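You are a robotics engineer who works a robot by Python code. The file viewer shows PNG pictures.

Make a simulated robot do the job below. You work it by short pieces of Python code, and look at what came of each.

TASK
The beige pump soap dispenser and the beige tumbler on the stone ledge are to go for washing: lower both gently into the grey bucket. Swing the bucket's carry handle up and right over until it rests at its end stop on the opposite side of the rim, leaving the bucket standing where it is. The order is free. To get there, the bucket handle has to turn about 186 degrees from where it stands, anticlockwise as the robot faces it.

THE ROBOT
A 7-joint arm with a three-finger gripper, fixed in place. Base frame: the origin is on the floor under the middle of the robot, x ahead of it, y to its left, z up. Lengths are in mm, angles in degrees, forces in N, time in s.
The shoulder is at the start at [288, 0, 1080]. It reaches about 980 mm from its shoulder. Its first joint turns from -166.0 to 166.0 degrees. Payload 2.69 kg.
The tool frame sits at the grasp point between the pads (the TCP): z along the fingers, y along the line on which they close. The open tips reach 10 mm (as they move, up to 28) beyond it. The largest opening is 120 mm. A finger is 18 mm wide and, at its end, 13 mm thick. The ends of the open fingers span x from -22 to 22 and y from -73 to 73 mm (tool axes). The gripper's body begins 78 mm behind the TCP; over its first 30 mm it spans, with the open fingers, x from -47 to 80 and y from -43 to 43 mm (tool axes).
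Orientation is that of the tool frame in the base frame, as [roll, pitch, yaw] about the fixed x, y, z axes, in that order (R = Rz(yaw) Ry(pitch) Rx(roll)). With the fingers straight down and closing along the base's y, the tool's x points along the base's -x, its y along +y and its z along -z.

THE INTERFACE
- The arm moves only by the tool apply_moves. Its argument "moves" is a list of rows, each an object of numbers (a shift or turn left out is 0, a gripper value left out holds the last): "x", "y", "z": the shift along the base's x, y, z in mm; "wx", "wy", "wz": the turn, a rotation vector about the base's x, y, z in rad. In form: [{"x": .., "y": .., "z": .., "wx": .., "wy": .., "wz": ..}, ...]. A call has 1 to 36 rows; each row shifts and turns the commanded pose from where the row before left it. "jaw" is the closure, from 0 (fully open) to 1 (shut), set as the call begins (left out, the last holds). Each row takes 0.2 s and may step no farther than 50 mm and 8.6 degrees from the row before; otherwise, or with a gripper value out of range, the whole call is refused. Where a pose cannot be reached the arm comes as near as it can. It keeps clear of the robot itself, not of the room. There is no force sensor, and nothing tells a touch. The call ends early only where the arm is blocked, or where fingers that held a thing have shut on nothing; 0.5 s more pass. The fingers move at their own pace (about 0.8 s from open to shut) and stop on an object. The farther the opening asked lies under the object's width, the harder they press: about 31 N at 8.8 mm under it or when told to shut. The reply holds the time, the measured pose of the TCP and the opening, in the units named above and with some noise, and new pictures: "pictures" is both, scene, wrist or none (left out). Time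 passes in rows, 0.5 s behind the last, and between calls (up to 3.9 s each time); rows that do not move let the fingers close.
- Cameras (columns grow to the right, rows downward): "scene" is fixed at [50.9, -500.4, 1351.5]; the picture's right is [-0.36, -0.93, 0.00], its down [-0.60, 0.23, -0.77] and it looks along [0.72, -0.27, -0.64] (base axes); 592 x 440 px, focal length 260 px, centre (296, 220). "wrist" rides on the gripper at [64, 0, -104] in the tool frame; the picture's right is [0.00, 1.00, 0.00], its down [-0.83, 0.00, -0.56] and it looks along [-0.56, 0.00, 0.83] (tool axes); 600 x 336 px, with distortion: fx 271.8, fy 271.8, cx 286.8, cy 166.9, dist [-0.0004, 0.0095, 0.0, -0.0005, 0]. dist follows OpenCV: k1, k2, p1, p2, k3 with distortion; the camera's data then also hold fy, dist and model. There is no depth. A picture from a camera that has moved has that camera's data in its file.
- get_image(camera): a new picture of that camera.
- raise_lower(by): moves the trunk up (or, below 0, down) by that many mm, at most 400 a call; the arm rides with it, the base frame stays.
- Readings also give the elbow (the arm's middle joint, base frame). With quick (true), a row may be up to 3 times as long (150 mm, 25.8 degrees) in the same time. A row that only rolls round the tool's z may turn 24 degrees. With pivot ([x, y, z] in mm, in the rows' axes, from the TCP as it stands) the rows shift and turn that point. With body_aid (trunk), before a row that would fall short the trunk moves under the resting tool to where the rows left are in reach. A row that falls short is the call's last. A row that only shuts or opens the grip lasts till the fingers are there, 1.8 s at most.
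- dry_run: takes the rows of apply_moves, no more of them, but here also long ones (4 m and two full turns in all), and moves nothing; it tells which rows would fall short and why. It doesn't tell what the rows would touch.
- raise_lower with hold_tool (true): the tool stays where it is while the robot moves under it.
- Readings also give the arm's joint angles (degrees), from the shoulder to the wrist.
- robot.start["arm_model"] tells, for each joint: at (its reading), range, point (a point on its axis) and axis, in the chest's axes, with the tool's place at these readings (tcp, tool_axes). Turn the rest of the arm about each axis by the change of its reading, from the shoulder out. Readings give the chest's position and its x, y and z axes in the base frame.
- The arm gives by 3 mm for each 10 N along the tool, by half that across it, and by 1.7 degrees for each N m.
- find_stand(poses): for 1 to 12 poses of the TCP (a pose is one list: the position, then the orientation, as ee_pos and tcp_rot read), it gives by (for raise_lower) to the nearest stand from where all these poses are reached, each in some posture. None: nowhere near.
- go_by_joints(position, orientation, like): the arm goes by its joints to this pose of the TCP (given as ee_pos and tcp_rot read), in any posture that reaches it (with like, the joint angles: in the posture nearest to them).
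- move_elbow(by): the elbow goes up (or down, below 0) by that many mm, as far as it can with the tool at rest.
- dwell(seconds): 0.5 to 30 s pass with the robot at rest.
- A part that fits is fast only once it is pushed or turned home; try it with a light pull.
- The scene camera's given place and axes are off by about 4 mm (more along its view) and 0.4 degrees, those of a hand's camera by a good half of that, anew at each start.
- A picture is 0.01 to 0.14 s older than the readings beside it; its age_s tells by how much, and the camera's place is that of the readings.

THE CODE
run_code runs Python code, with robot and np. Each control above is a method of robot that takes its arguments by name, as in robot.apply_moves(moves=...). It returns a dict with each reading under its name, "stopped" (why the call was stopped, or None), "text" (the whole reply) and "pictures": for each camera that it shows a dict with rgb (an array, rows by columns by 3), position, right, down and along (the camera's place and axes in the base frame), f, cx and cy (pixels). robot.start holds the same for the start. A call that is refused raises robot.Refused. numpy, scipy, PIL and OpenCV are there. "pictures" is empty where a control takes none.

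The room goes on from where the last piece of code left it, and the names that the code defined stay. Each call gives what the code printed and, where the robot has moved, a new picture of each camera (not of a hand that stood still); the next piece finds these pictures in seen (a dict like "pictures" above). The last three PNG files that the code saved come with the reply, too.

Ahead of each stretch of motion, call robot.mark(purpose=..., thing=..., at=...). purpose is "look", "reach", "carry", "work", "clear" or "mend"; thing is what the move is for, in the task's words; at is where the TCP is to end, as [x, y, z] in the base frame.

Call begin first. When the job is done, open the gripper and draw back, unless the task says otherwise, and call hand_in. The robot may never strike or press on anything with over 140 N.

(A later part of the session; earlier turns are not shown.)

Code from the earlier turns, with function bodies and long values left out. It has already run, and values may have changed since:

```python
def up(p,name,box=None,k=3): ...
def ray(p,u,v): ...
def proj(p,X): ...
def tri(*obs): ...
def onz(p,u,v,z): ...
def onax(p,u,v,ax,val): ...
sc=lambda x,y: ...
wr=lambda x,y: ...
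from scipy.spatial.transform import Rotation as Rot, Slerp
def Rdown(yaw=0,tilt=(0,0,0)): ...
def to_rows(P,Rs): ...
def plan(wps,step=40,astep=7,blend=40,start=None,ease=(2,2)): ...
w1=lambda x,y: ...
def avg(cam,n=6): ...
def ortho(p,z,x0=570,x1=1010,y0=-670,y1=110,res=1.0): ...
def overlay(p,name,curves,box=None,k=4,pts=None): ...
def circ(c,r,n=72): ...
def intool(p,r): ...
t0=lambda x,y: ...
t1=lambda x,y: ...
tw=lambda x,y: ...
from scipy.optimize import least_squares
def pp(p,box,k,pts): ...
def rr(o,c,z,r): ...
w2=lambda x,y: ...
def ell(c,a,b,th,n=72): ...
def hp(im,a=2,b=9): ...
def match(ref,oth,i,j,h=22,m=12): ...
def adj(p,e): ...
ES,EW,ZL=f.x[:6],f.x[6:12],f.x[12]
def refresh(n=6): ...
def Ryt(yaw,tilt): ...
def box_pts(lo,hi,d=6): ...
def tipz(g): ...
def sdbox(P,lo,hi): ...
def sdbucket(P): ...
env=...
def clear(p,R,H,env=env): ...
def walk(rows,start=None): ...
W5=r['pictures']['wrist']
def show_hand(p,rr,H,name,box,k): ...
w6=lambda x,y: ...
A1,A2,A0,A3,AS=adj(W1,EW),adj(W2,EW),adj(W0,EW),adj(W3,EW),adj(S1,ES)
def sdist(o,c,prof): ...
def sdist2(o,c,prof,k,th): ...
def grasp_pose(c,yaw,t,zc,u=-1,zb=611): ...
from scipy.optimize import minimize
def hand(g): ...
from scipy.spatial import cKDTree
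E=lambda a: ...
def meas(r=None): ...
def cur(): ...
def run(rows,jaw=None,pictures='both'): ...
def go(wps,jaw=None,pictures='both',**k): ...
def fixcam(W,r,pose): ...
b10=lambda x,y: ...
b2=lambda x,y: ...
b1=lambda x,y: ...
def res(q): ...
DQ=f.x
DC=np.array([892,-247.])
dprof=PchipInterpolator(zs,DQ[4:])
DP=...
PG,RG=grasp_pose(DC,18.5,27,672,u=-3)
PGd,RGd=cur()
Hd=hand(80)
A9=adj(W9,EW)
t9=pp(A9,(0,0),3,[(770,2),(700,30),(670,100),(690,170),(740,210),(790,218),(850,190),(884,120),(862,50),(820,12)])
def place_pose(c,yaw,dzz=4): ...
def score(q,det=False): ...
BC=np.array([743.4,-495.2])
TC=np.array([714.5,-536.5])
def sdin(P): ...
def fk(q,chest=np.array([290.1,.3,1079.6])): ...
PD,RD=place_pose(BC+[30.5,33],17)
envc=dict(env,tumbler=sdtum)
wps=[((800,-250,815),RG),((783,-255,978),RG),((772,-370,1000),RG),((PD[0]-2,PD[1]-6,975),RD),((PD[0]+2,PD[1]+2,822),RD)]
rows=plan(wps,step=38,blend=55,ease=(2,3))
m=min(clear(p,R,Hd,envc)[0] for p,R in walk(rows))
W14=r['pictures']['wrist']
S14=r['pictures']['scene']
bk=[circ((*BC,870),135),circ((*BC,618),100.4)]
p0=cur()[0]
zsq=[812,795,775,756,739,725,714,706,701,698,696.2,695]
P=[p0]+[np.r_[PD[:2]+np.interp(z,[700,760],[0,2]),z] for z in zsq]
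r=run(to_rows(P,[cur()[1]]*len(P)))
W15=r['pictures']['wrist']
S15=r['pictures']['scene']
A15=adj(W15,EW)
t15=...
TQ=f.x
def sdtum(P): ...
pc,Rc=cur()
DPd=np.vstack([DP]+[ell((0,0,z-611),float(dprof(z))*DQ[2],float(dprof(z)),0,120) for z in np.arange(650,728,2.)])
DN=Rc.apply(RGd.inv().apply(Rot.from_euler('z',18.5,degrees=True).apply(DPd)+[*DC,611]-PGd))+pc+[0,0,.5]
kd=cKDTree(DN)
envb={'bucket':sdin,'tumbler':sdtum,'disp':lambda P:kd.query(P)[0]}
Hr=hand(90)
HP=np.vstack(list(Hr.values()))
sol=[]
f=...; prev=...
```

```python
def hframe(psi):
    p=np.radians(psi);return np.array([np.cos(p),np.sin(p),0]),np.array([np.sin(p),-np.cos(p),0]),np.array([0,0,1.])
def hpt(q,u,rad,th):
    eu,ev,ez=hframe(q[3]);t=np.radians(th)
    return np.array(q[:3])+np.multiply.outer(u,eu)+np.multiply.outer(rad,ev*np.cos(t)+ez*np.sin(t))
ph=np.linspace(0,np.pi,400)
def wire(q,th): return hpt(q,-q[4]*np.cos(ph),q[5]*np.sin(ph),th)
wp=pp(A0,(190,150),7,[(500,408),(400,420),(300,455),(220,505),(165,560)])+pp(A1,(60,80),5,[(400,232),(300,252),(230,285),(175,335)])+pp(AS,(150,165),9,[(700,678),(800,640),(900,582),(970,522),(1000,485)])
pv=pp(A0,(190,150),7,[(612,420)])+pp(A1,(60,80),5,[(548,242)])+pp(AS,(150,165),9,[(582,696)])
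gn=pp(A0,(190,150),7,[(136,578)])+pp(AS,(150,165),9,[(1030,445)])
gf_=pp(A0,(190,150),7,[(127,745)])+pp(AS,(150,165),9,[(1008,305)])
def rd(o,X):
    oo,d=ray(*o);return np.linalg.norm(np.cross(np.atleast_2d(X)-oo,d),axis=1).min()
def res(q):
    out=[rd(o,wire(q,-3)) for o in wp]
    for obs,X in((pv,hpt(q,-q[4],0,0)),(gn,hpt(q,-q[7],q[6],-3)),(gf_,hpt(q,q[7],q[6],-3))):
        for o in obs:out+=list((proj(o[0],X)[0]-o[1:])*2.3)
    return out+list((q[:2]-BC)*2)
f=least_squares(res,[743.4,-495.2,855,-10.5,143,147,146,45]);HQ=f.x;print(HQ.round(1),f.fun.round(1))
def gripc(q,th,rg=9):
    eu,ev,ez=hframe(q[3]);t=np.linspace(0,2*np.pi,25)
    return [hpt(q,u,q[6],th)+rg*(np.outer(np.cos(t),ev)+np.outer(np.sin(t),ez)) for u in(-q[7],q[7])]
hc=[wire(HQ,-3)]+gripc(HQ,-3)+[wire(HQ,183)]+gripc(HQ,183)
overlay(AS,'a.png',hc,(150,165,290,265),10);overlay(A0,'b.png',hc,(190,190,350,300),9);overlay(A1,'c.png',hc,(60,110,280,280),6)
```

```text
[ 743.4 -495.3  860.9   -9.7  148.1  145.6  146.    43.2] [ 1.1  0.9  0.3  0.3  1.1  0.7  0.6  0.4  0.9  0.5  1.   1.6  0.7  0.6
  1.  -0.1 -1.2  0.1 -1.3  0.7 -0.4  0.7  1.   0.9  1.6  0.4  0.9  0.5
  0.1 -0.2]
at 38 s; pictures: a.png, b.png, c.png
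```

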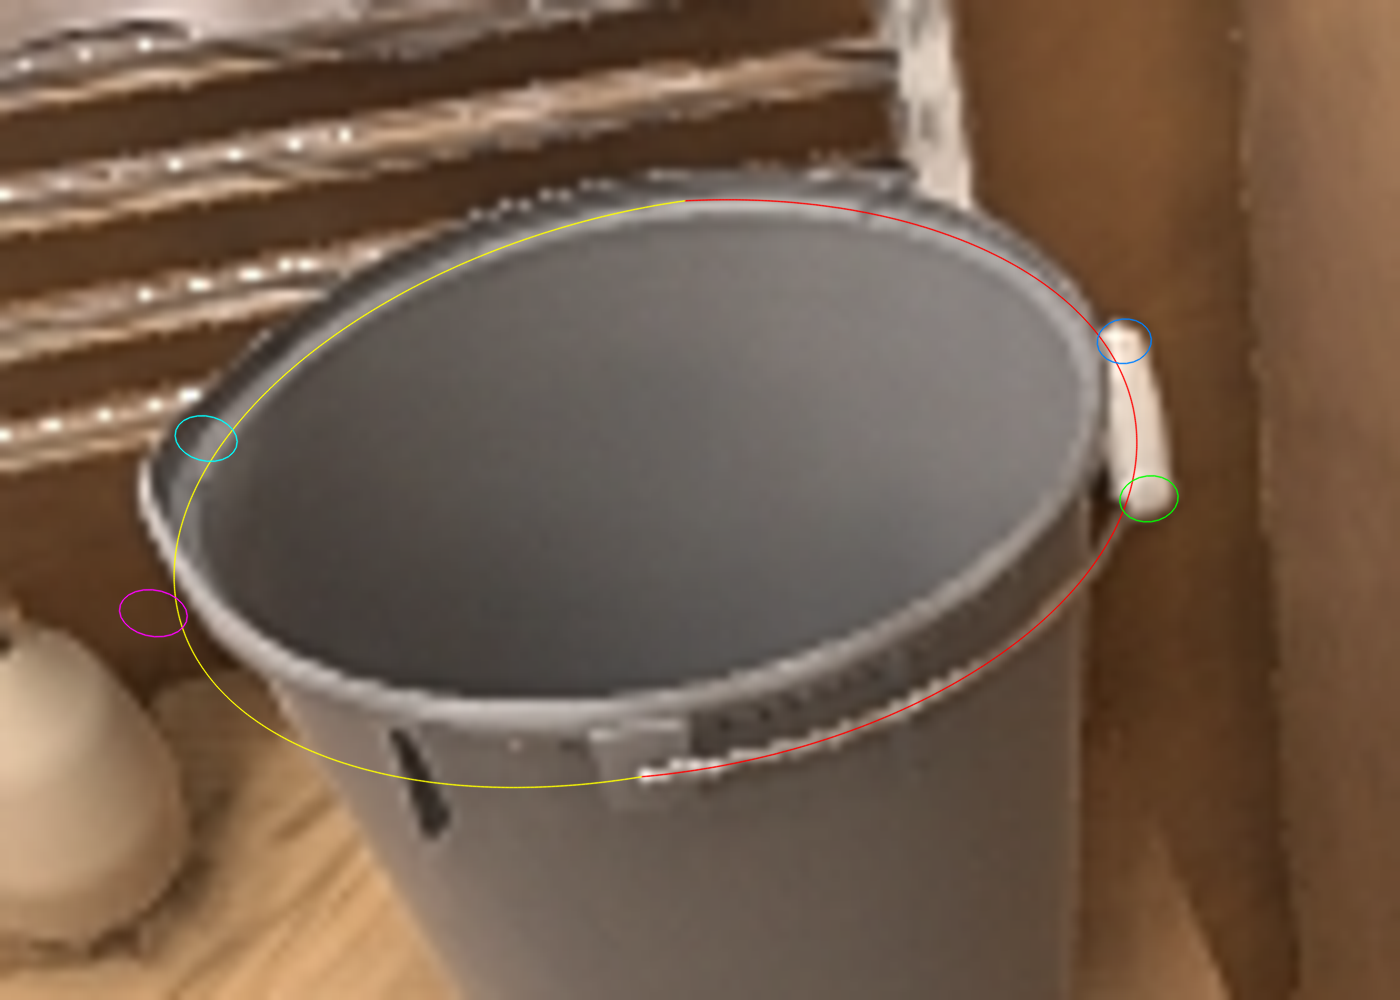

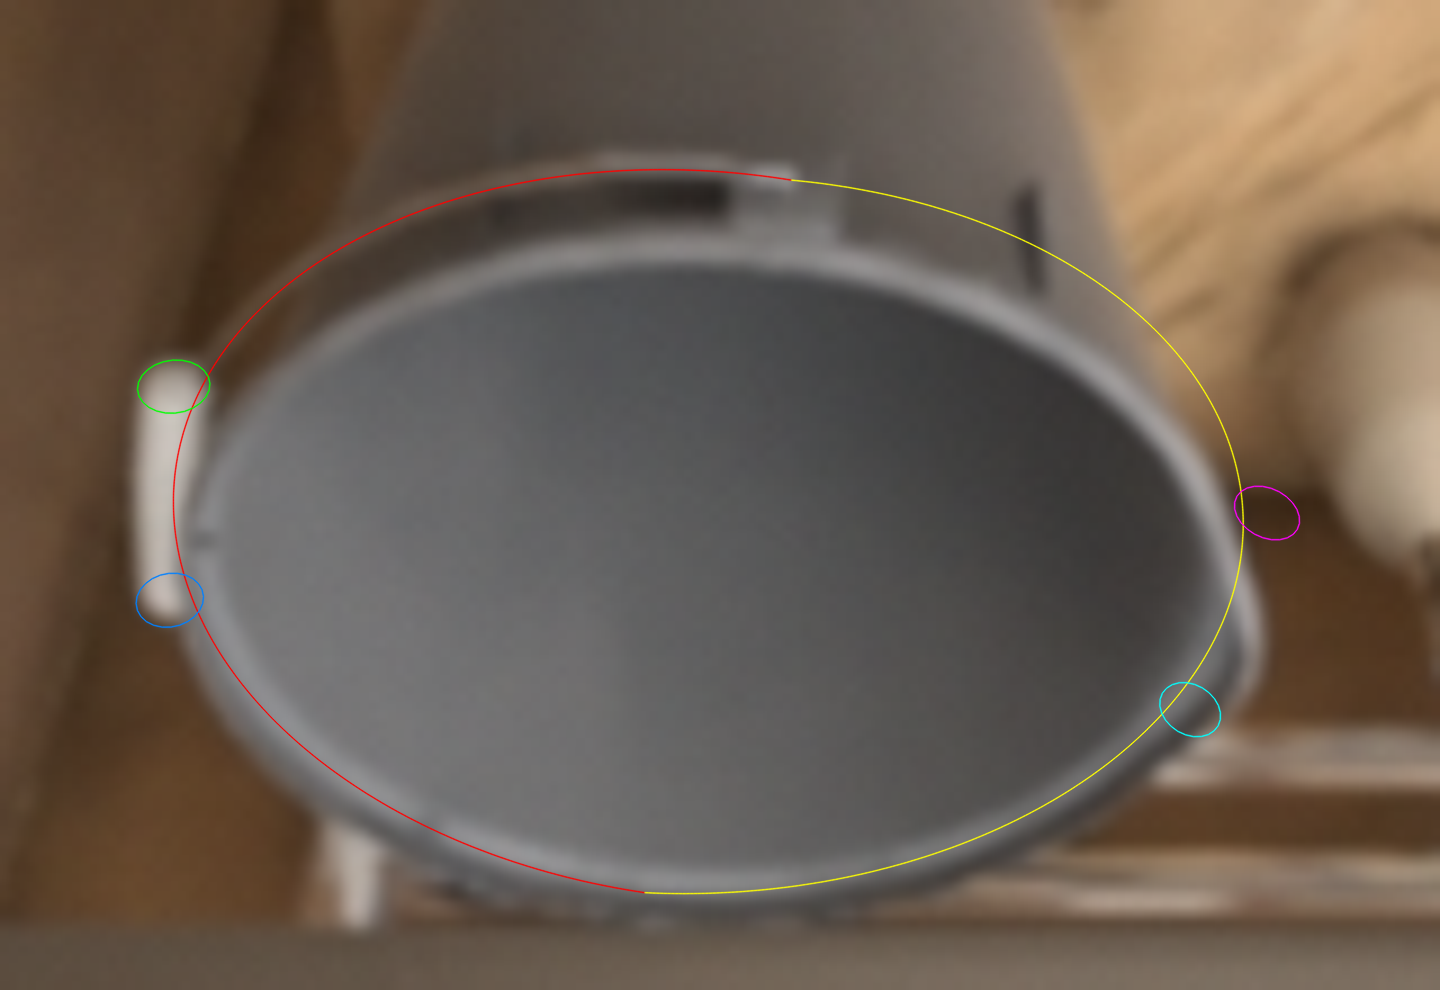

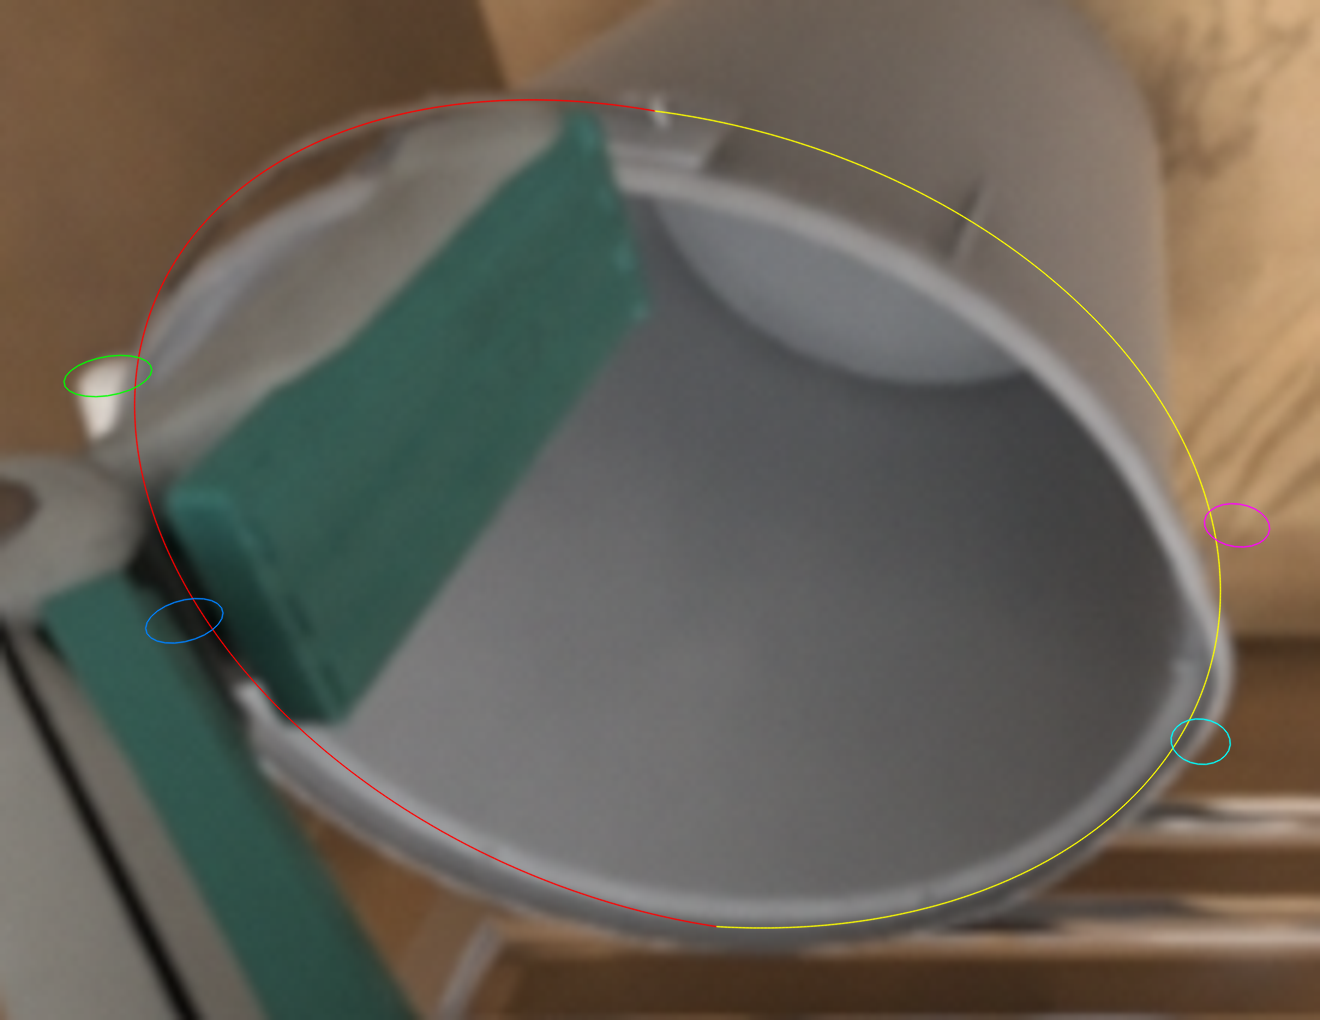

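```python
HR=149.
def hpose(th,beta,alpha,yoff,zoff,u0=-12,q=None):
    q=HQ if q is None else q
    eu,ev,ez=hframe(q[3]);b=np.radians(beta);a=np.radians(alpha)
    n=np.cos(b)*ev+np.sin(b)*ez;z=np.cos(a)*eu-np.sin(a)*n;y=-np.sin(b)*ev+np.cos(b)*ez
    R=Rot.from_matrix(np.stack([np.cross(y,z),y,z],1))
    return hpt(q,u0,HR,th)-R.apply([0,yoff,zoff]),R
env['wallR']=lambda P:P[:,1]+750
envh=dict(env);envh['bucket']=lambda P:sdbucket(P-[0,0,4])
def envw(th):
    k=cKDTree(hpt(HQ,-148*np.cos(ph),149*np.sin(ph),th));return dict(envh,wire=lambda P:k.query(P)[0]-2)
for beta,alpha in((58,45),(55,40),(60,50),(50,40)):
    p,R=hpose(-3,beta,alpha,-22,12);print(beta,alpha,p.round(),clear(p,R,hand(70),envw(-3))[:5],robot.find_stand(poses=[[*p,*R.as_euler('xyz',degrees=True)]])['text'])
PH,RH=hpose(-3,58,45,-17,12);eu,ev,ez=hframe(HQ[3]);n0=np.cos(np.radians(58))*ev+np.sin(np.radians(58))*ez
preH=PH+n0*30+[-8,0,28];print(preH)
out=[(pc+[-1,0,15],Ryt(18.5,24.5)),(pc+[-11,-5,45],Ryt(22,19.5)),(pc+[-28,-14,90],Ryt(23,14.5)),(pc+[-30,-24,150],Ryt(18,17)),(pc+[-32,-45,232],Ryt(10,27))]
rows1=plan(out,step=36,astep=5,blend=20,ease=(2,1))
envb['bucket']=sdbucket
for p,R in walk(rows1):print(p.round(),clear(p,R,hand(88),envb)[:3])
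e1=walk(rows1)[-1]
wps2=[((712,-600,945),Slerp([0,1],Rot.concatenate([e1[1],RH]))(.7)),(preH,RH)]
rows2=plan(wps2,step=42,astep=7,blend=40,start=e1,ease=(1,2))
for p,R in walk(rows2,e1):print(p.round(),clear(p,R,hand(70),envw(-3))[:3])
print(robot.dry_run(moves=rows1+rows2)['text'])
arc=[hpose(t,np.interp(t,[-3,183],[58,125]),np.interp(t,[-3,183],[45,50]),0,12) for t in np.linspace(-3,183,16)]
seq=[cur(),e1,(preH,RH)]+arc
print(robot.dry_run(moves=to_rows([a for a,b in seq],[b for a,b in seq]))['text'])
```

```text
58 45 [ 701. -625.  872.] [(6.0, 'wrist', 'wallR'), (11.0, 'tip-', 'wire'), (20.7, 'link+', 'bucket'), (21.0, 'tip+', 'bucket'), (24.6, 'tip-', 'bucket')] by: None
55 40 [ 700. -625.  872.] [(9.7, 'wrist', 'wallR'), (11.1, 'tip-', 'wire'), (19.8, 'link+', 'bucket'), (20.5, 'tip+', 'bucket'), (23.7, 'tip-', 'bucket')] by: -100.0
60 50 [ 701. -624.  872.] [(1.3, 'wrist', 'wallR'), (11.0, 'tip-', 'wire'), (21.6, 'tip+', 'bucket'), (22.3, 'link+', 'bucket'), (25.3, 'tip-', 'bucket')] by: None
50 40 [ 700. -627.  873.] [(-3.8, 'wrist', 'wallR'), (11.1, 'tip-', 'wire'), (21.8, 'tip+', 'bucket'), (21.9, 'tip-', 'bucket'), (22.0, 'link+', 'bucket')] by: None
[ 689.25748083 -644.43785326  922.79261687]
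[ 761. -466.  703.] [(4.0, 'tip-', 'disp'), (4.7, 'tip+', 'disp'), (5.5, 'link-', 'tumbler')]
[ 757. -468.  720.] [(7.8, 'tip-', 'disp'), (8.4, 'tip+', 'disp'), (11.1, 'link+', 'disp')]
[ 748. -472.  746.] [(12.3, 'link+', 'disp'), (12.7, 'cam', 'bucket'), (14.3, 'tip-', 'tumbler')]
[ 736. -479.  779.] [(10.6, 'cam', 'bucket'), (18.1, 'tip+', 'disp'), (31.4, 'link+', 'bucket')]
[ 732. -485.  813.] [(27.4, 'cam', 'bucket'), (29.7, 'tip+', 'disp'), (36.3, 'link+', 'bucket')]
[ 731. -491.  848.] [(43.2, 'link+', 'bucket'), (51.4, 'cam', 'bucket'), (51.6, 'tip+', 'bucket')]
[ 730. -499.  880.] [(55.6, 'link+', 'bucket'), (60.9, 'tip+', 'bucket'), (64.5, 'link-', 'bucket')]
[ 730. -507.  911.] [(63.2, 'tip-', 'bucket'), (74.0, 'tip+', 'bucket'), (77.0, 'link+', 'bucket')]
[ 729. -511.  927.] [(66.0, 'tip-', 'bucket'), (81.9, 'tip+', 'bucket'), (86.7, 'link-', 'bucket')]
[ 727. -521.  929.] [(62.6, 'tip-', 'bucket'), (79.0, 'link-', 'bucket'), (87.8, 'tip-', 'wire')]
[ 724. -540.  933.] [(47.4, 'tip-', 'bucket'), (68.3, 'link-', 'bucket'), (73.4, 'tip-', 'wire')]
[ 720. -560.  937.] [(35.3, 'tip-', 'bucket'), (61.2, 'tip-', 'wire'), (62.3, 'link-', 'bucket')]
[ 716. -579.  941.] [(29.3, 'tip-', 'bucket'), (52.5, 'tip-', 'wire'), (60.6, 'link-', 'bucket')]
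[ 710. -600.  941.] [(27.7, 'tip-', 'bucket'), (36.3, 'wrist', 'wallR'), (45.3, 'tip-', 'wire')]
[ 701. -622.  934.] [(10.6, 'wrist', 'wallR'), (27.9, 'tip-', 'bucket'), (38.1, 'tip-', 'wire')]
[ 693. -637.  927.] [(-5.7, 'wrist', 'wallR'), (30.6, 'body', 'wallR'), (33.1, 'tip-', 'bucket')]
[ 689. -644.  923.] [(-13.8, 'wrist', 'wallR'), (22.8, 'body', 'wallR'), (37.5, 'tip-', 'wire')]
every row is in reach
every row is in reach
at 38 s; pictures: scene, wrist
```

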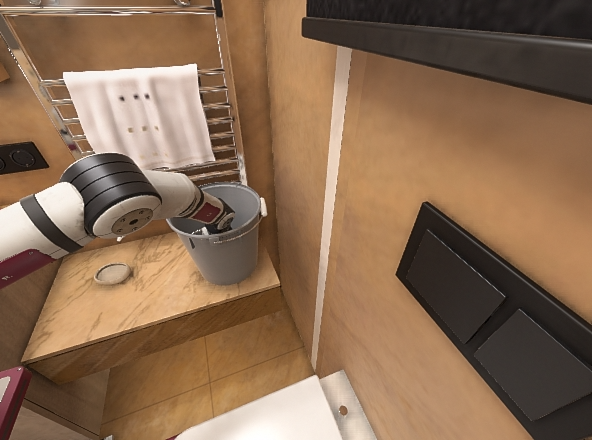

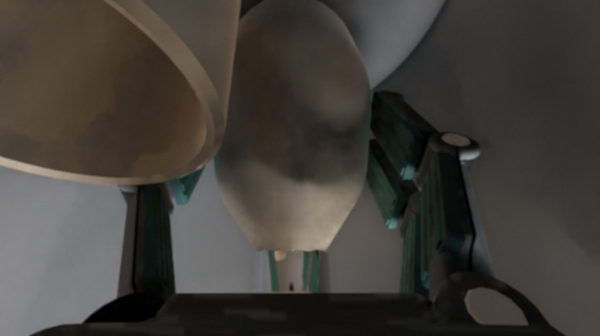

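```python
_hand2=hand
def hand(g):
    H=_hand2(g)
    H['wrist']=np.vstack([circ((0,0,z),np.interp(-z,[140,170,195,205,235,265,275],[35,38,40,44,50,44,25]),24) for z in np.arange(-140,-276,-7.5)]);return H
def hpose(th,beta,alpha,yoff,zoff,u0=-14,gam=4,q=None):
    q=HQ if q is None else q
    eu,ev,ez=hframe(q[3]);b=np.radians(beta);a=np.radians(alpha);t=np.radians(th)
    n=np.cos(b)*ev+np.sin(b)*ez;z=np.cos(a)*eu-np.sin(a)*n;y=-np.sin(b)*ev+np.cos(b)*ez
    R=Rot.from_rotvec(np.radians(gam)*np.cross(eu,np.cos(t)*ev+np.sin(t)*ez))*Rot.from_matrix(np.stack([np.cross(y,z),y,z],1))
    return hpt(q,u0,HR,th)-R.apply([0,yoff,zoff]),R
PH,RH=hpose(-3,56,37,-16,10);print(PH,RH.as_euler('xyz',degrees=True),clear(PH,RH,hand(66),envw(-3))[:5],robot.find_stand(poses=[[*PH,*RH.as_euler('xyz',degrees=True)]])['text'])
preH=PH-RH.apply([0,0,60])+[0,0,8];print(preH)
out=[(pc+[-1,0,15],Ryt(18.5,24.5)),(pc+[-11,-5,45],Ryt(22,19)),(pc+[-28,-14,90],Ryt(23,13)),(pc+[-30,-24,150],Ryt(18,17)),(pc+[-36,-45,232],Ryt(10,30))]
rows1=plan(out,step=36,astep=5,blend=20,ease=(2,1))
print([clear(p,R,hand(88),envb)[0] for p,R in walk(rows1)])
e1=walk(rows1)[-1]
wps2=[((682,-590,945),Slerp([0,1],Rot.concatenate([e1[1],RH]))(.7)),(preH,RH)]
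rows2=plan(wps2,step=42,astep=7,blend=40,start=e1,ease=(1,2))
for p,R in walk(rows2,e1):print(p.round(),clear(p,R,hand(66),envw(-3))[:3])
print(robot.dry_run(moves=rows1+rows2)['text'])
arc=[hpose(t,np.interp(t,[-3,183],[56,125]),np.interp(t,[-3,183],[37,48]),0,10) for t in np.linspace(-3,183,16)]
seq=[cur(),e1,(preH,RH)]+arc
print(robot.dry_run(moves=to_rows([a for a,b in seq],[b for a,b in seq]))['text'])
```

```text
[ 699.28249276 -628.13935675  867.11078196] [131.91392783  41.2963795  129.87328525] [(12.1, 'link+', 'bucket'), (15.0, 'tip+', 'bucket'), (15.5, 'tip-', 'wire'), (25.3, 'link-', 'wire'), (27.4, 'tip-', 'bucket')] by: -100.0
[ 648.05818374 -636.46285993  905.22372702]
[(3.9, 'tip-', 'disp'), (7.2, 'tip-', 'disp'), (11.0, 'link+', 'disp'), (12.7, 'cam', 'bucket'), (23.0, 'tip+', 'disp'), (40.8, 'link+', 'bucket'), (47.0, 'link+', 'bucket'), (59.2, 'link+', 'bucket'), (63.5, 'tip-', 'bucket'), (66.1, 'tip-', 'bucket')]
[ 721. -519.  929.] [(65.9, 'tip-', 'bucket'), (78.5, 'link-', 'bucket'), (87.5, 'link+', 'bucket')]
[ 713. -534.  932.] [(53.0, 'tip-', 'bucket'), (68.3, 'link-', 'bucket'), (78.7, 'tip-', 'wire')]
[ 705. -549.  936.] [(41.4, 'tip-', 'bucket'), (61.6, 'link-', 'bucket'), (67.5, 'tip-', 'wire')]
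[ 696. -564.  939.] [(32.9, 'tip-', 'bucket'), (58.2, 'tip-', 'wire'), (58.4, 'link-', 'bucket')]
[ 688. -579.  942.] [(29.6, 'tip-', 'bucket'), (51.6, 'tip-', 'wire'), (59.1, 'link-', 'bucket')]
[ 677. -596.  938.] [(25.7, 'tip-', 'bucket'), (41.2, 'tip-', 'wire'), (58.2, 'link-', 'bucket')]
[ 663. -616.  923.] [(24.2, 'tip-', 'bucket'), (30.7, 'tip-', 'wire'), (45.6, 'tip+', 'bucket')]
[ 653. -630.  911.] [(29.2, 'tip-', 'wire'), (29.9, 'tip+', 'bucket'), (34.5, 'tip-', 'bucket')]
[ 648. -636.  905.] [(23.2, 'tip+', 'bucket'), (31.6, 'wrist', 'wallR'), (32.3, 'tip-', 'wire')]
every row is in reach
every row is in reach
at 38 s; pictures: scene, wrist
```

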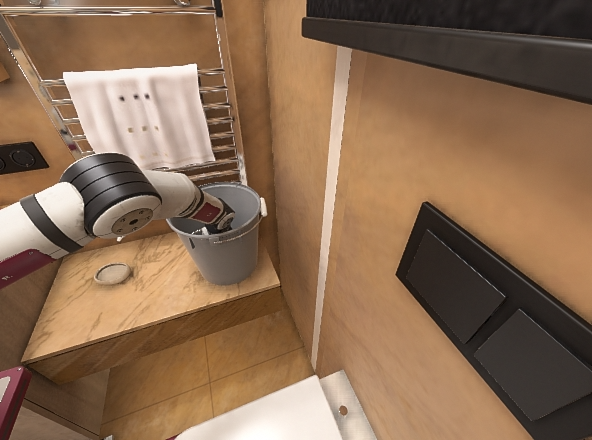

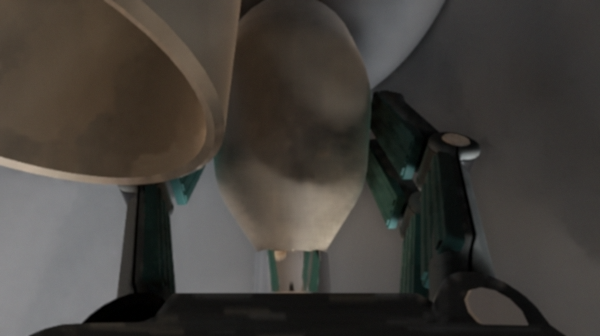

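```python
print('flush plate',[onax(AS,u,v,1,-745) for u,v in((425,203),(397,275))],'shelf',onax(AS,304,36,1,-730))
robot.mark(purpose='clear',thing='beige pump soap dispenser',at=e1[0].round().tolist())
r=run([{}],jaw=0.26,pictures='wrist');W16=r['pictures']['wrist'];up(W16,'c.png',None,2)
if r['finger_gap']>86:
    r=run(rows1);r17=r;W17=r['pictures']['wrist'];S17=r['pictures']['scene']
    overlay(adj(W17,EW),'b.png',bk,None,3);overlay(adj(S17,ES),'a.png',bk,(100,100,300,300),5)
```

```text
flush plate [array([ 241.4, -745. , 1162.3]), array([ 241.2, -745. , 1021.3])] shelf [ 618.1 -730.  1306.7]
1 rows None
time_s: 38.5
ee_pos: [760.0, -465.5, 697.0]
tcp_rot: [180.0, 26.7, -163.2]
finger_gap: 88.2
joint angles: [70.5, 75.9, 30.7, 73.0, -7.2, 28.5, -74.2]
elbow: [438.8, -361.6, 1143.4]
joints allow a turn about the tool's z of: [290.0, -130.0]
trunk travel left (down, up): [-377.0, 209.0]
chest position: [289.9, -0.1, 1079.7]
chest axes: [[1.0, -0.0001, -0.0009], [0.0001, 1.0, 0.001], [0.0009, -0.001, 1.0]]
dev [-1.3  0.6  2. ] [-0.09  0.29 -0.2 ]
10 rows None
time_s: 41.1
ee_pos: [724.9, -511.4, 927.2]
tcp_rot: [-179.9, 30.1, -169.9]
finger_gap: 88.2
joint angles: [78.7, 53.0, 34.3, 78.7, 1.6, 42.1, -70.3]
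elbow: [376.6, -320.0, 1291.1]
joints allow a turn about the tool's z of: [280.0, -140.0]
trunk travel left (down, up): [-377.0, 209.0]
chest position: [289.9, -0.1, 1079.7]
chest axes: [[1.0, -0.0001, -0.0008], [0.0001, 1.0, 0.001], [0.0008, -0.001, 1.0]]
dev [-0.4 -0.3  0.2] [-0.07 -0.11  0.05]
at 41 s; pictures: scene, wrist, c.png, b.png, a.png
```

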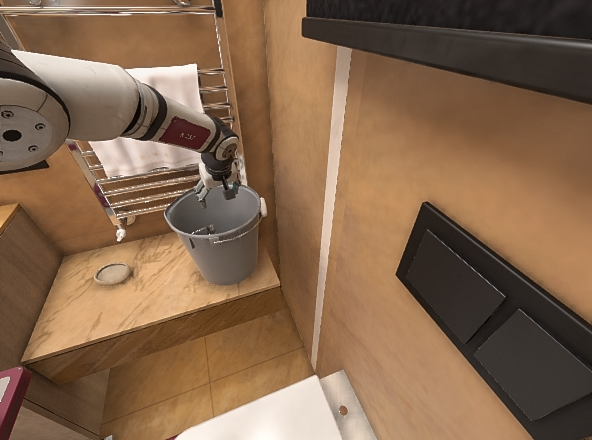

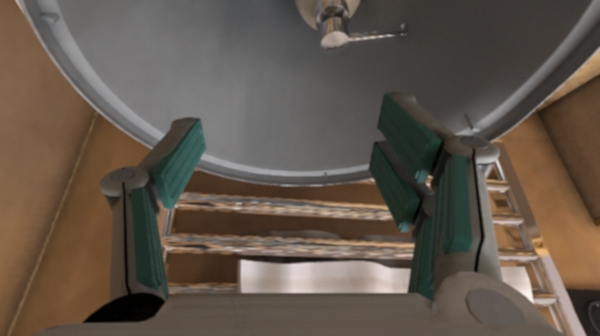

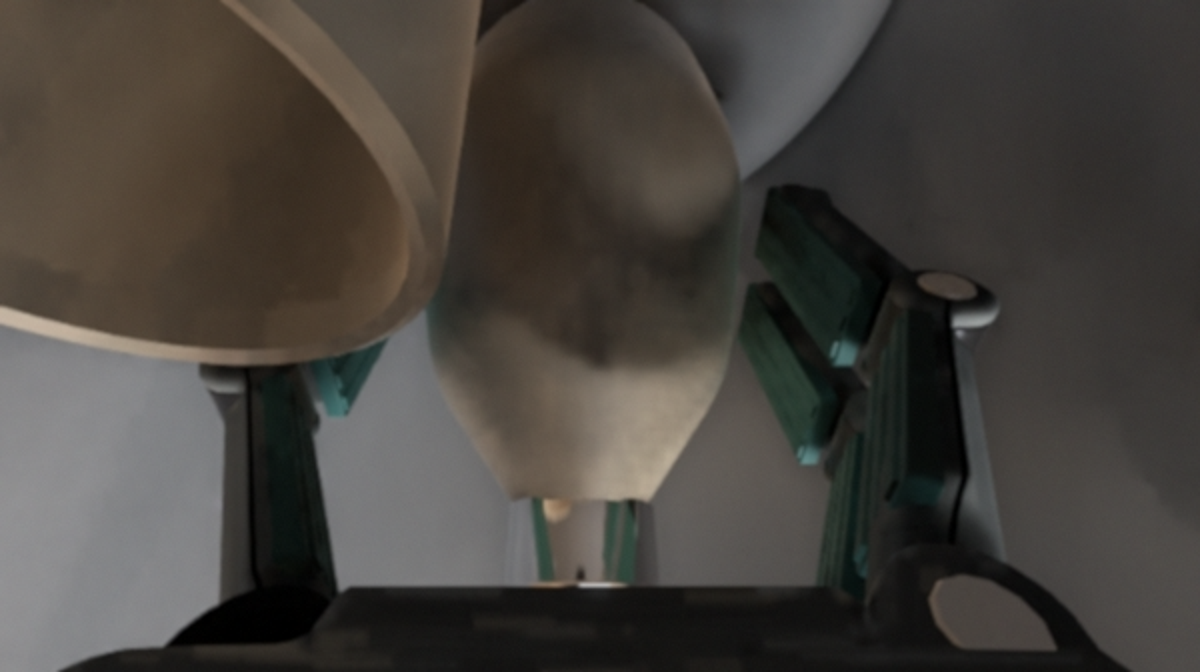

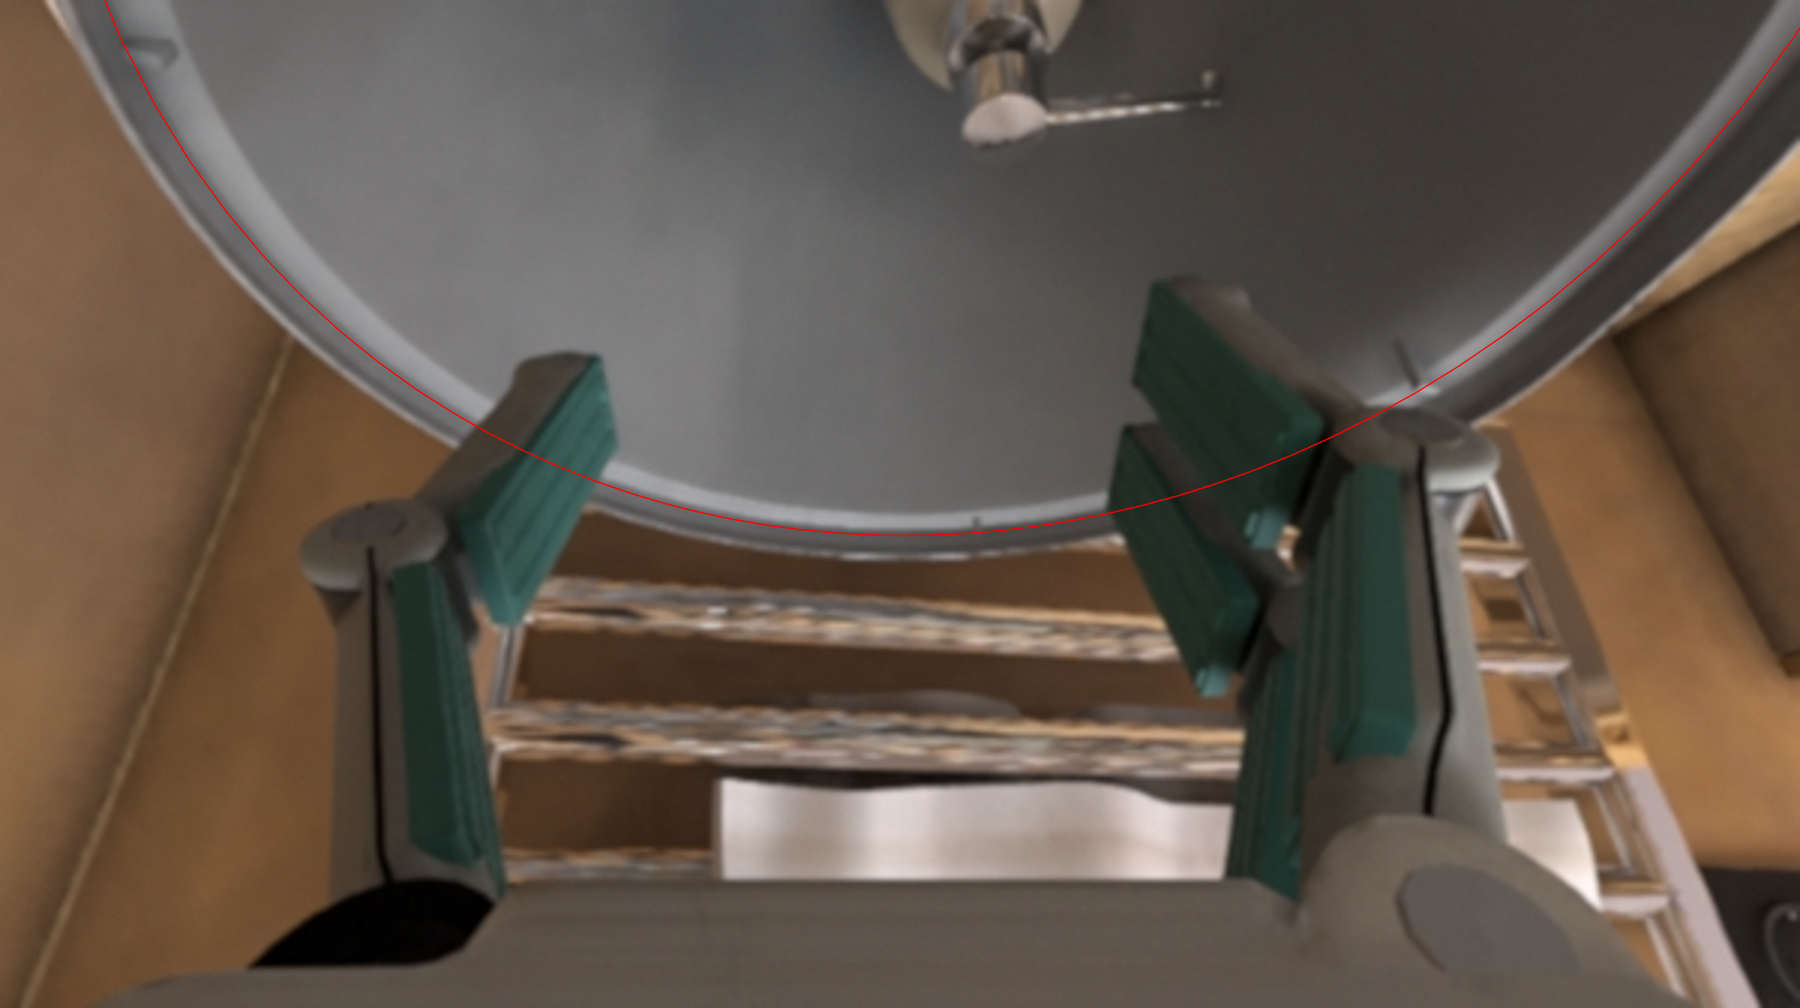

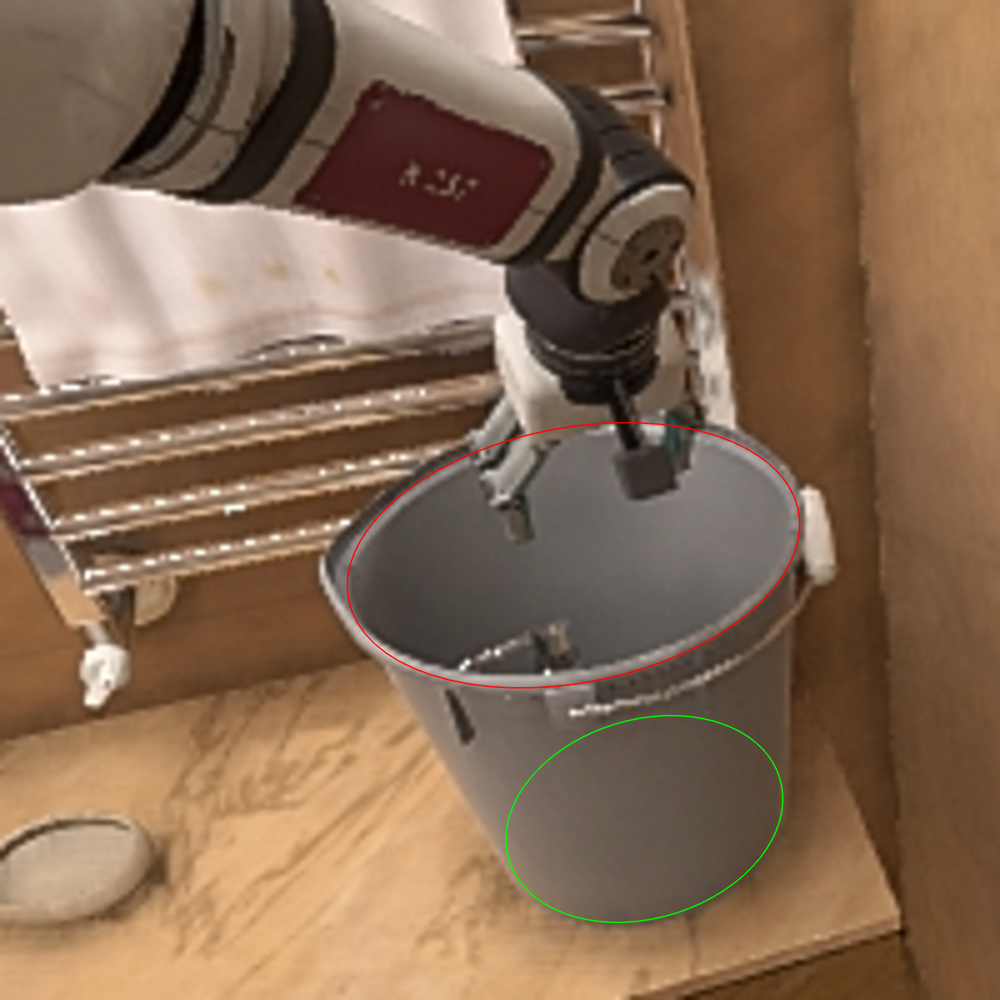

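```python
A17=adj(W17,EW);A5=adj(W5,EW)
top=pp(A17,(0,0),3,[(110,125),(200,245),(300,342),(440,445),(640,523),(800,555),(950,561),(1100,546)])+pp(A9,(0,0),3,[(20,90),(100,238),(200,372),(320,490),(560,627),(720,674),(880,690),(1050,677),(1160,648),(1580,392)])+pp(A5,(0,0),3,[(300,178),(420,290),(540,375),(1300,347),(1420,255),(1540,142),(1630,25)])
f=least_squares(lambda q:[rr(o,q[:2],q[2],q[3]) for o in top]+list(1.0*(q[:2]-BC)),[743,-495,875,138]);print('rim',f.x.round(1),f.fun.round(1));RIM=f.x
envh['bucket']=lambda P:sdbucket(P-[0,0,RIM[2]-869])
m=min(clear(p,R,hand(66),envw(-3))[0] for p,R in walk(rows2));print(m);assert m[0]>14
robot.mark(purpose='reach',thing="bucket's carry handle",at=PH.round().tolist())
r=run(rows2,jaw=0.45);r18=r;W18=r['pictures']['wrist'];S18=r['pictures']['scene']
A18=adj(W18,EW)
overlay(A18,'b.png',[wire(HQ,-3)[70:330]]+gripc(HQ,-3)+[circ(RIM[:3],RIM[3])[42:]],None,3);up(S18,'a.png',(140,80,400,320),4)
```

```text
rim [ 743.7 -494.3  879.3  136.4] [ 0.9  0.4 -0.4  1.4 -1.3 -0.5  0.7  2.4  0.9  0.5  0.2  0.7 -0.7 -0.5
 -0.5  0.2 -1.5 -2.7 -0.  -1.3 -1.5  0.3  0.2  1.5  0.4  0.3  0.9]
(17.1, 'tip+', 'bucket')
9 rows None
time_s: 43.2
ee_pos: [646.0, -636.0, 905.9]
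tcp_rot: [131.9, 41.2, 129.7]
finger_gap: 66.5
joint angles: [95.0, 74.9, 44.2, 56.7, 21.4, 55.9, -62.2]
elbow: [279.0, -388.4, 1154.4]
joints allow a turn about the tool's z of: [250.0, -140.0]
trunk travel left (down, up): [-377.0, 209.0]
chest position: [289.5, -1.7, 1078.6]
chest axes: [[1.0, 0.0001, -0.0007], [-0.0001, 1.0, 0.0012], [0.0007, -0.0012, 1.0]]
dev [-2.1  0.5  0.7] [ 0.08  0.05 -0.16]
at 43 s; pictures: scene, wrist, b.png, a.png
```

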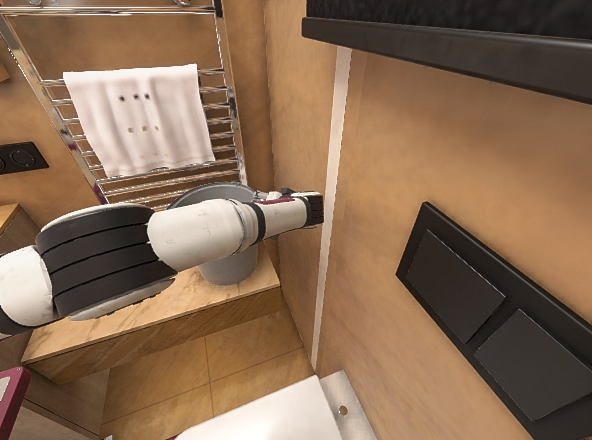

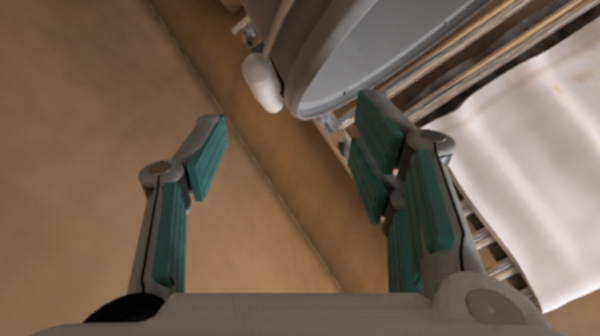

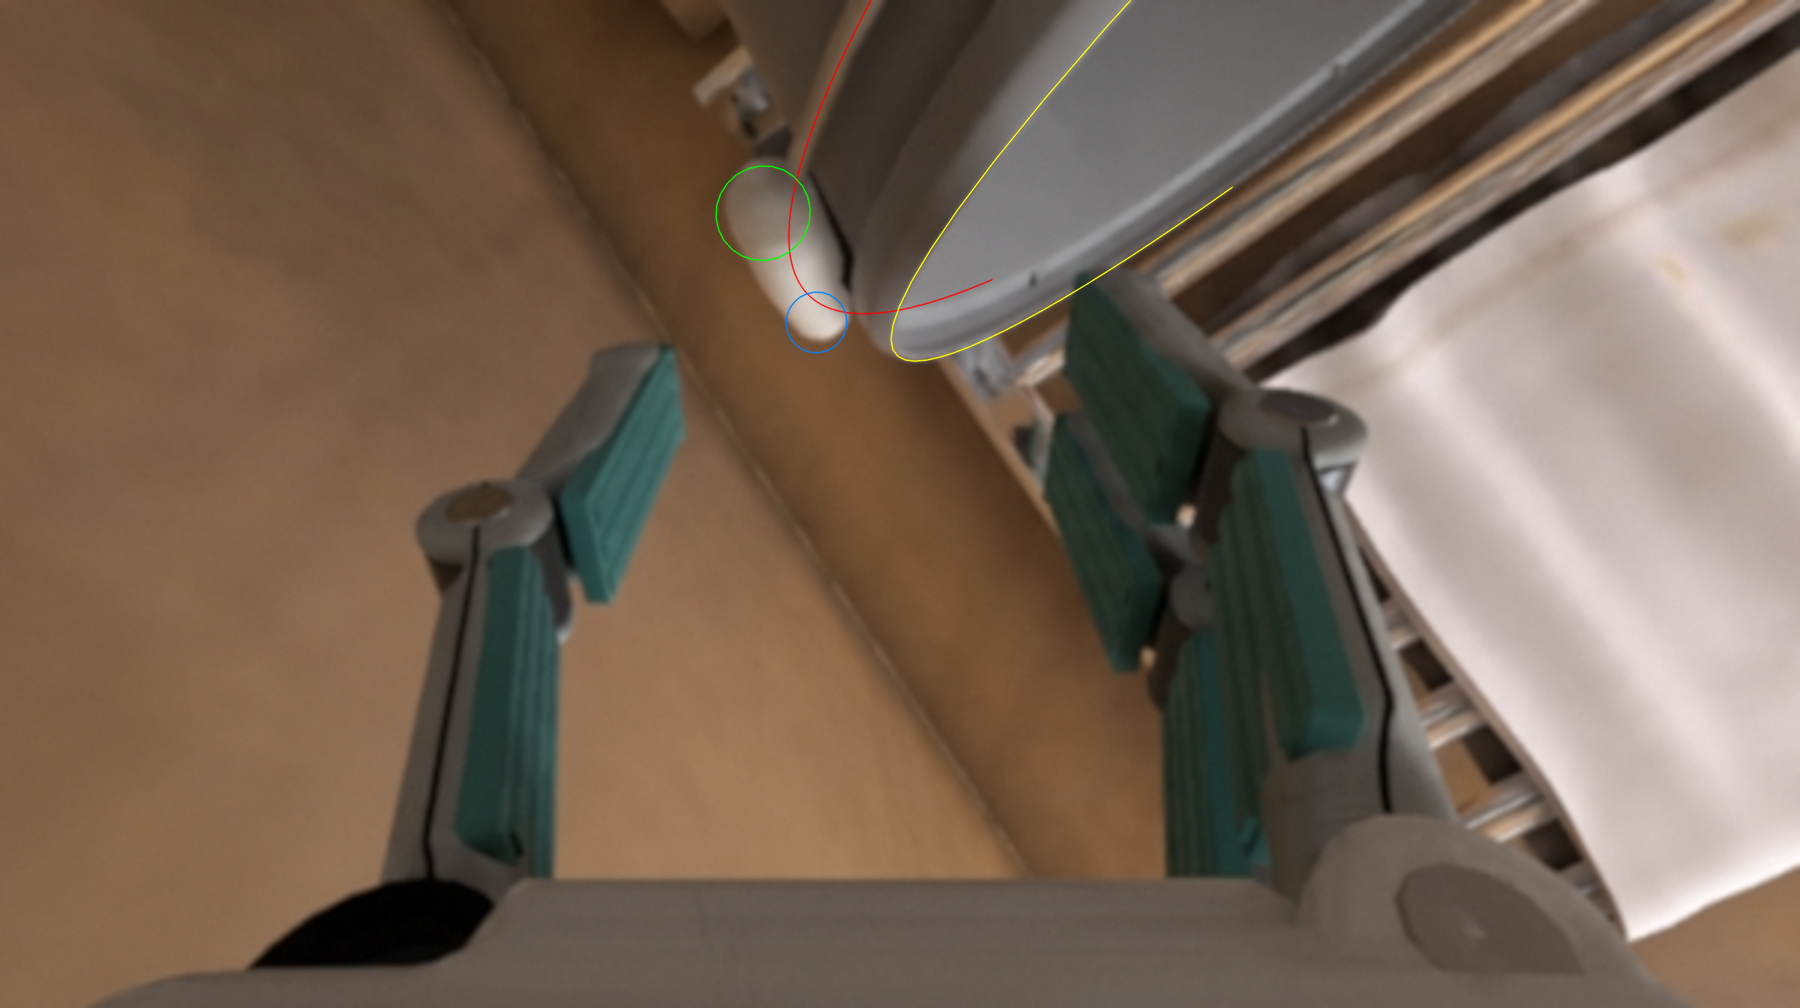

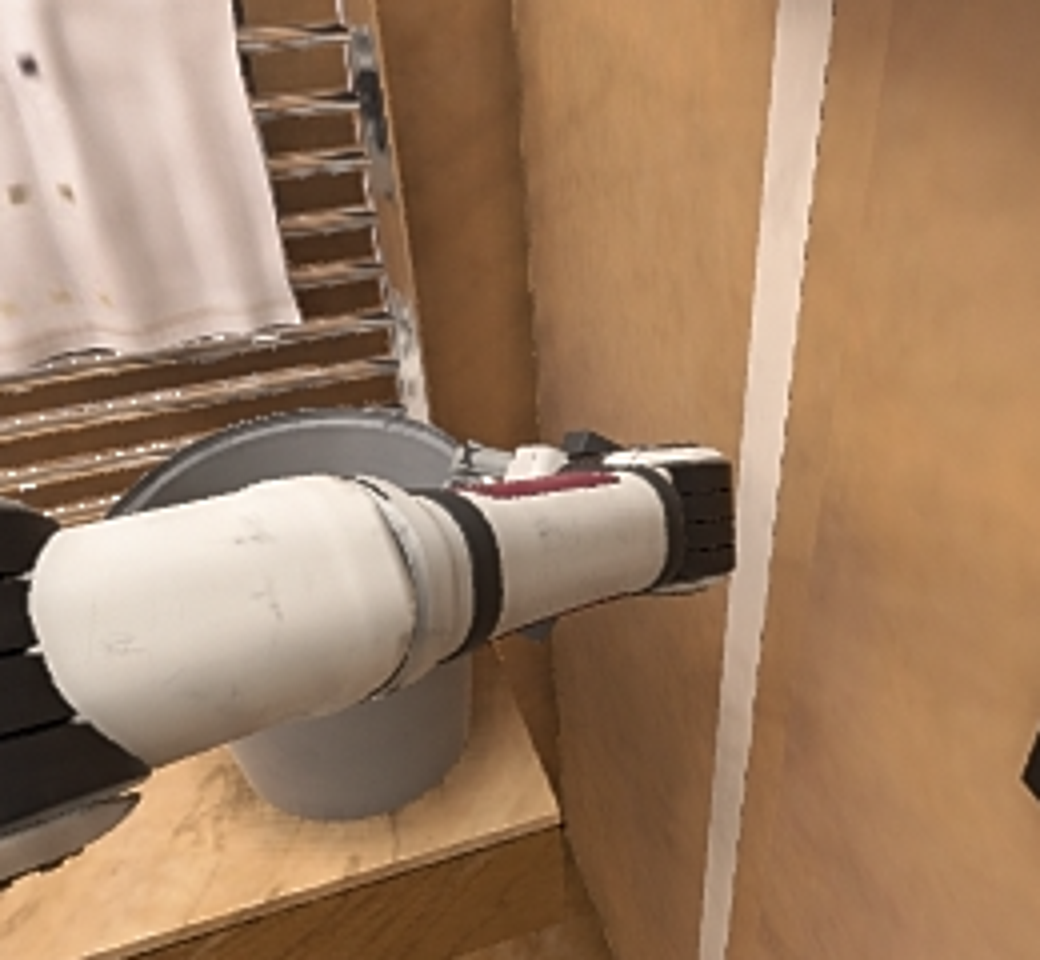

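```python
gs=pp(A18,(0,0),3,[(725,208),(735,172),(765,156),(738,245),(762,285),(790,322),(820,341),(846,322),(845,275),(828,225),(805,180)])
def seg(q): return hpt(q,np.linspace(-q[7],q[7],60),np.full(60,q[6]),-3)
w18=pp(A18,(0,0),3,[(868,0),(835,65),(808,130)])
def res(q):
    out=[rd(o,wire(q,-3)) for o in wp+w18]+[2*(rd(o,seg(q))-q[8]) for o in gs]
    for obs,X in((pv,hpt(q,-q[4],0,0)),(gn,hpt(q,-q[7],q[6],-3)),(gf_,hpt(q,q[7],q[6],-3))):
        for o in obs:out+=list((proj(o[0],X)[0]-o[1:])*2.3)
    return out+list((q[:2]-BC)*2)
f=least_squares(res,np.r_[HQ[:8],9]);HQ=f.x;print(HQ.round(1),f.fun.round(1))
HR=146.
overlay(A18,'b.png',[wire(HQ,-3)[70:330]]+gripc(HQ,-3,HQ[8]),(200,0,360,150),7);up(W18,'a.png',(200,0,360,150),7)
gsd=lambda th:(lambda P,k=cKDTree(hpt(HQ,np.linspace(-44,44,60),np.full(60,HR),th)):k.query(P)[0]-9)
for yo,zo in((-16,10),(-19,10),(-19,12)):
    PH,RH=hpose(-3,56,37,yo,zo);print(PH.round(1),clear(PH,RH,hand(66.5),dict(envw(-3),grip=gsd(-3)))[:5])
PH,RH=hpose(-3,56,37,-22,10);print(PH.round(1),clear(PH,RH,hand(74),dict(envw(-3),grip=gsd(-3)))[:5])
```

```text
[ 743.3 -495.2  860.1   -9.5  147.4  145.4  144.1   41.7    8.8] [ 1.   0.8  0.5  0.5  1.1  0.9  0.8  0.6  0.5  0.2  1.3  1.9  1.   0.4
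  0.3  0.3  0.2 -0.6 -0.   0.3  0.5  1.2 -0.6 -2.5 -1.7  2.8  1.7 -1.
  0.7 -0.3 -0.9  0.2 -0.9  0.9  1.7  1.5 -0.5  0.8  3.7 -0.8 -0.4  1.6
 -0.2  0.1]
[ 699.9 -625.1  866.4] [(6.8, 'link+', 'bucket'), (7.3, 'tip-', 'grip'), (12.1, 'link-', 'grip'), (13.3, 'tip-', 'wire'), (15.2, 'tip+', 'bucket')]
[ 700.5 -622.7  868.1] [(4.3, 'tip-', 'grip'), (9.2, 'link+', 'bucket'), (9.9, 'link-', 'grip'), (10.3, 'tip-', 'wire'), (17.9, 'tip+', 'bucket')]
[ 698.8 -623.   869.1] [(4.2, 'tip-', 'grip'), (9.6, 'link+', 'bucket'), (10.2, 'tip-', 'wire'), (11.1, 'link-', 'grip'), (17.1, 'tip+', 'bucket')]
[ 701.1 -620.3  869.7] [(5.0, 'tip-', 'grip'), (11.0, 'tip-', 'wire'), (11.2, 'link-', 'grip'), (13.9, 'link+', 'bucket'), (21.6, 'link-', 'wire')]
at 43 s; pictures: b.png, a.png
```

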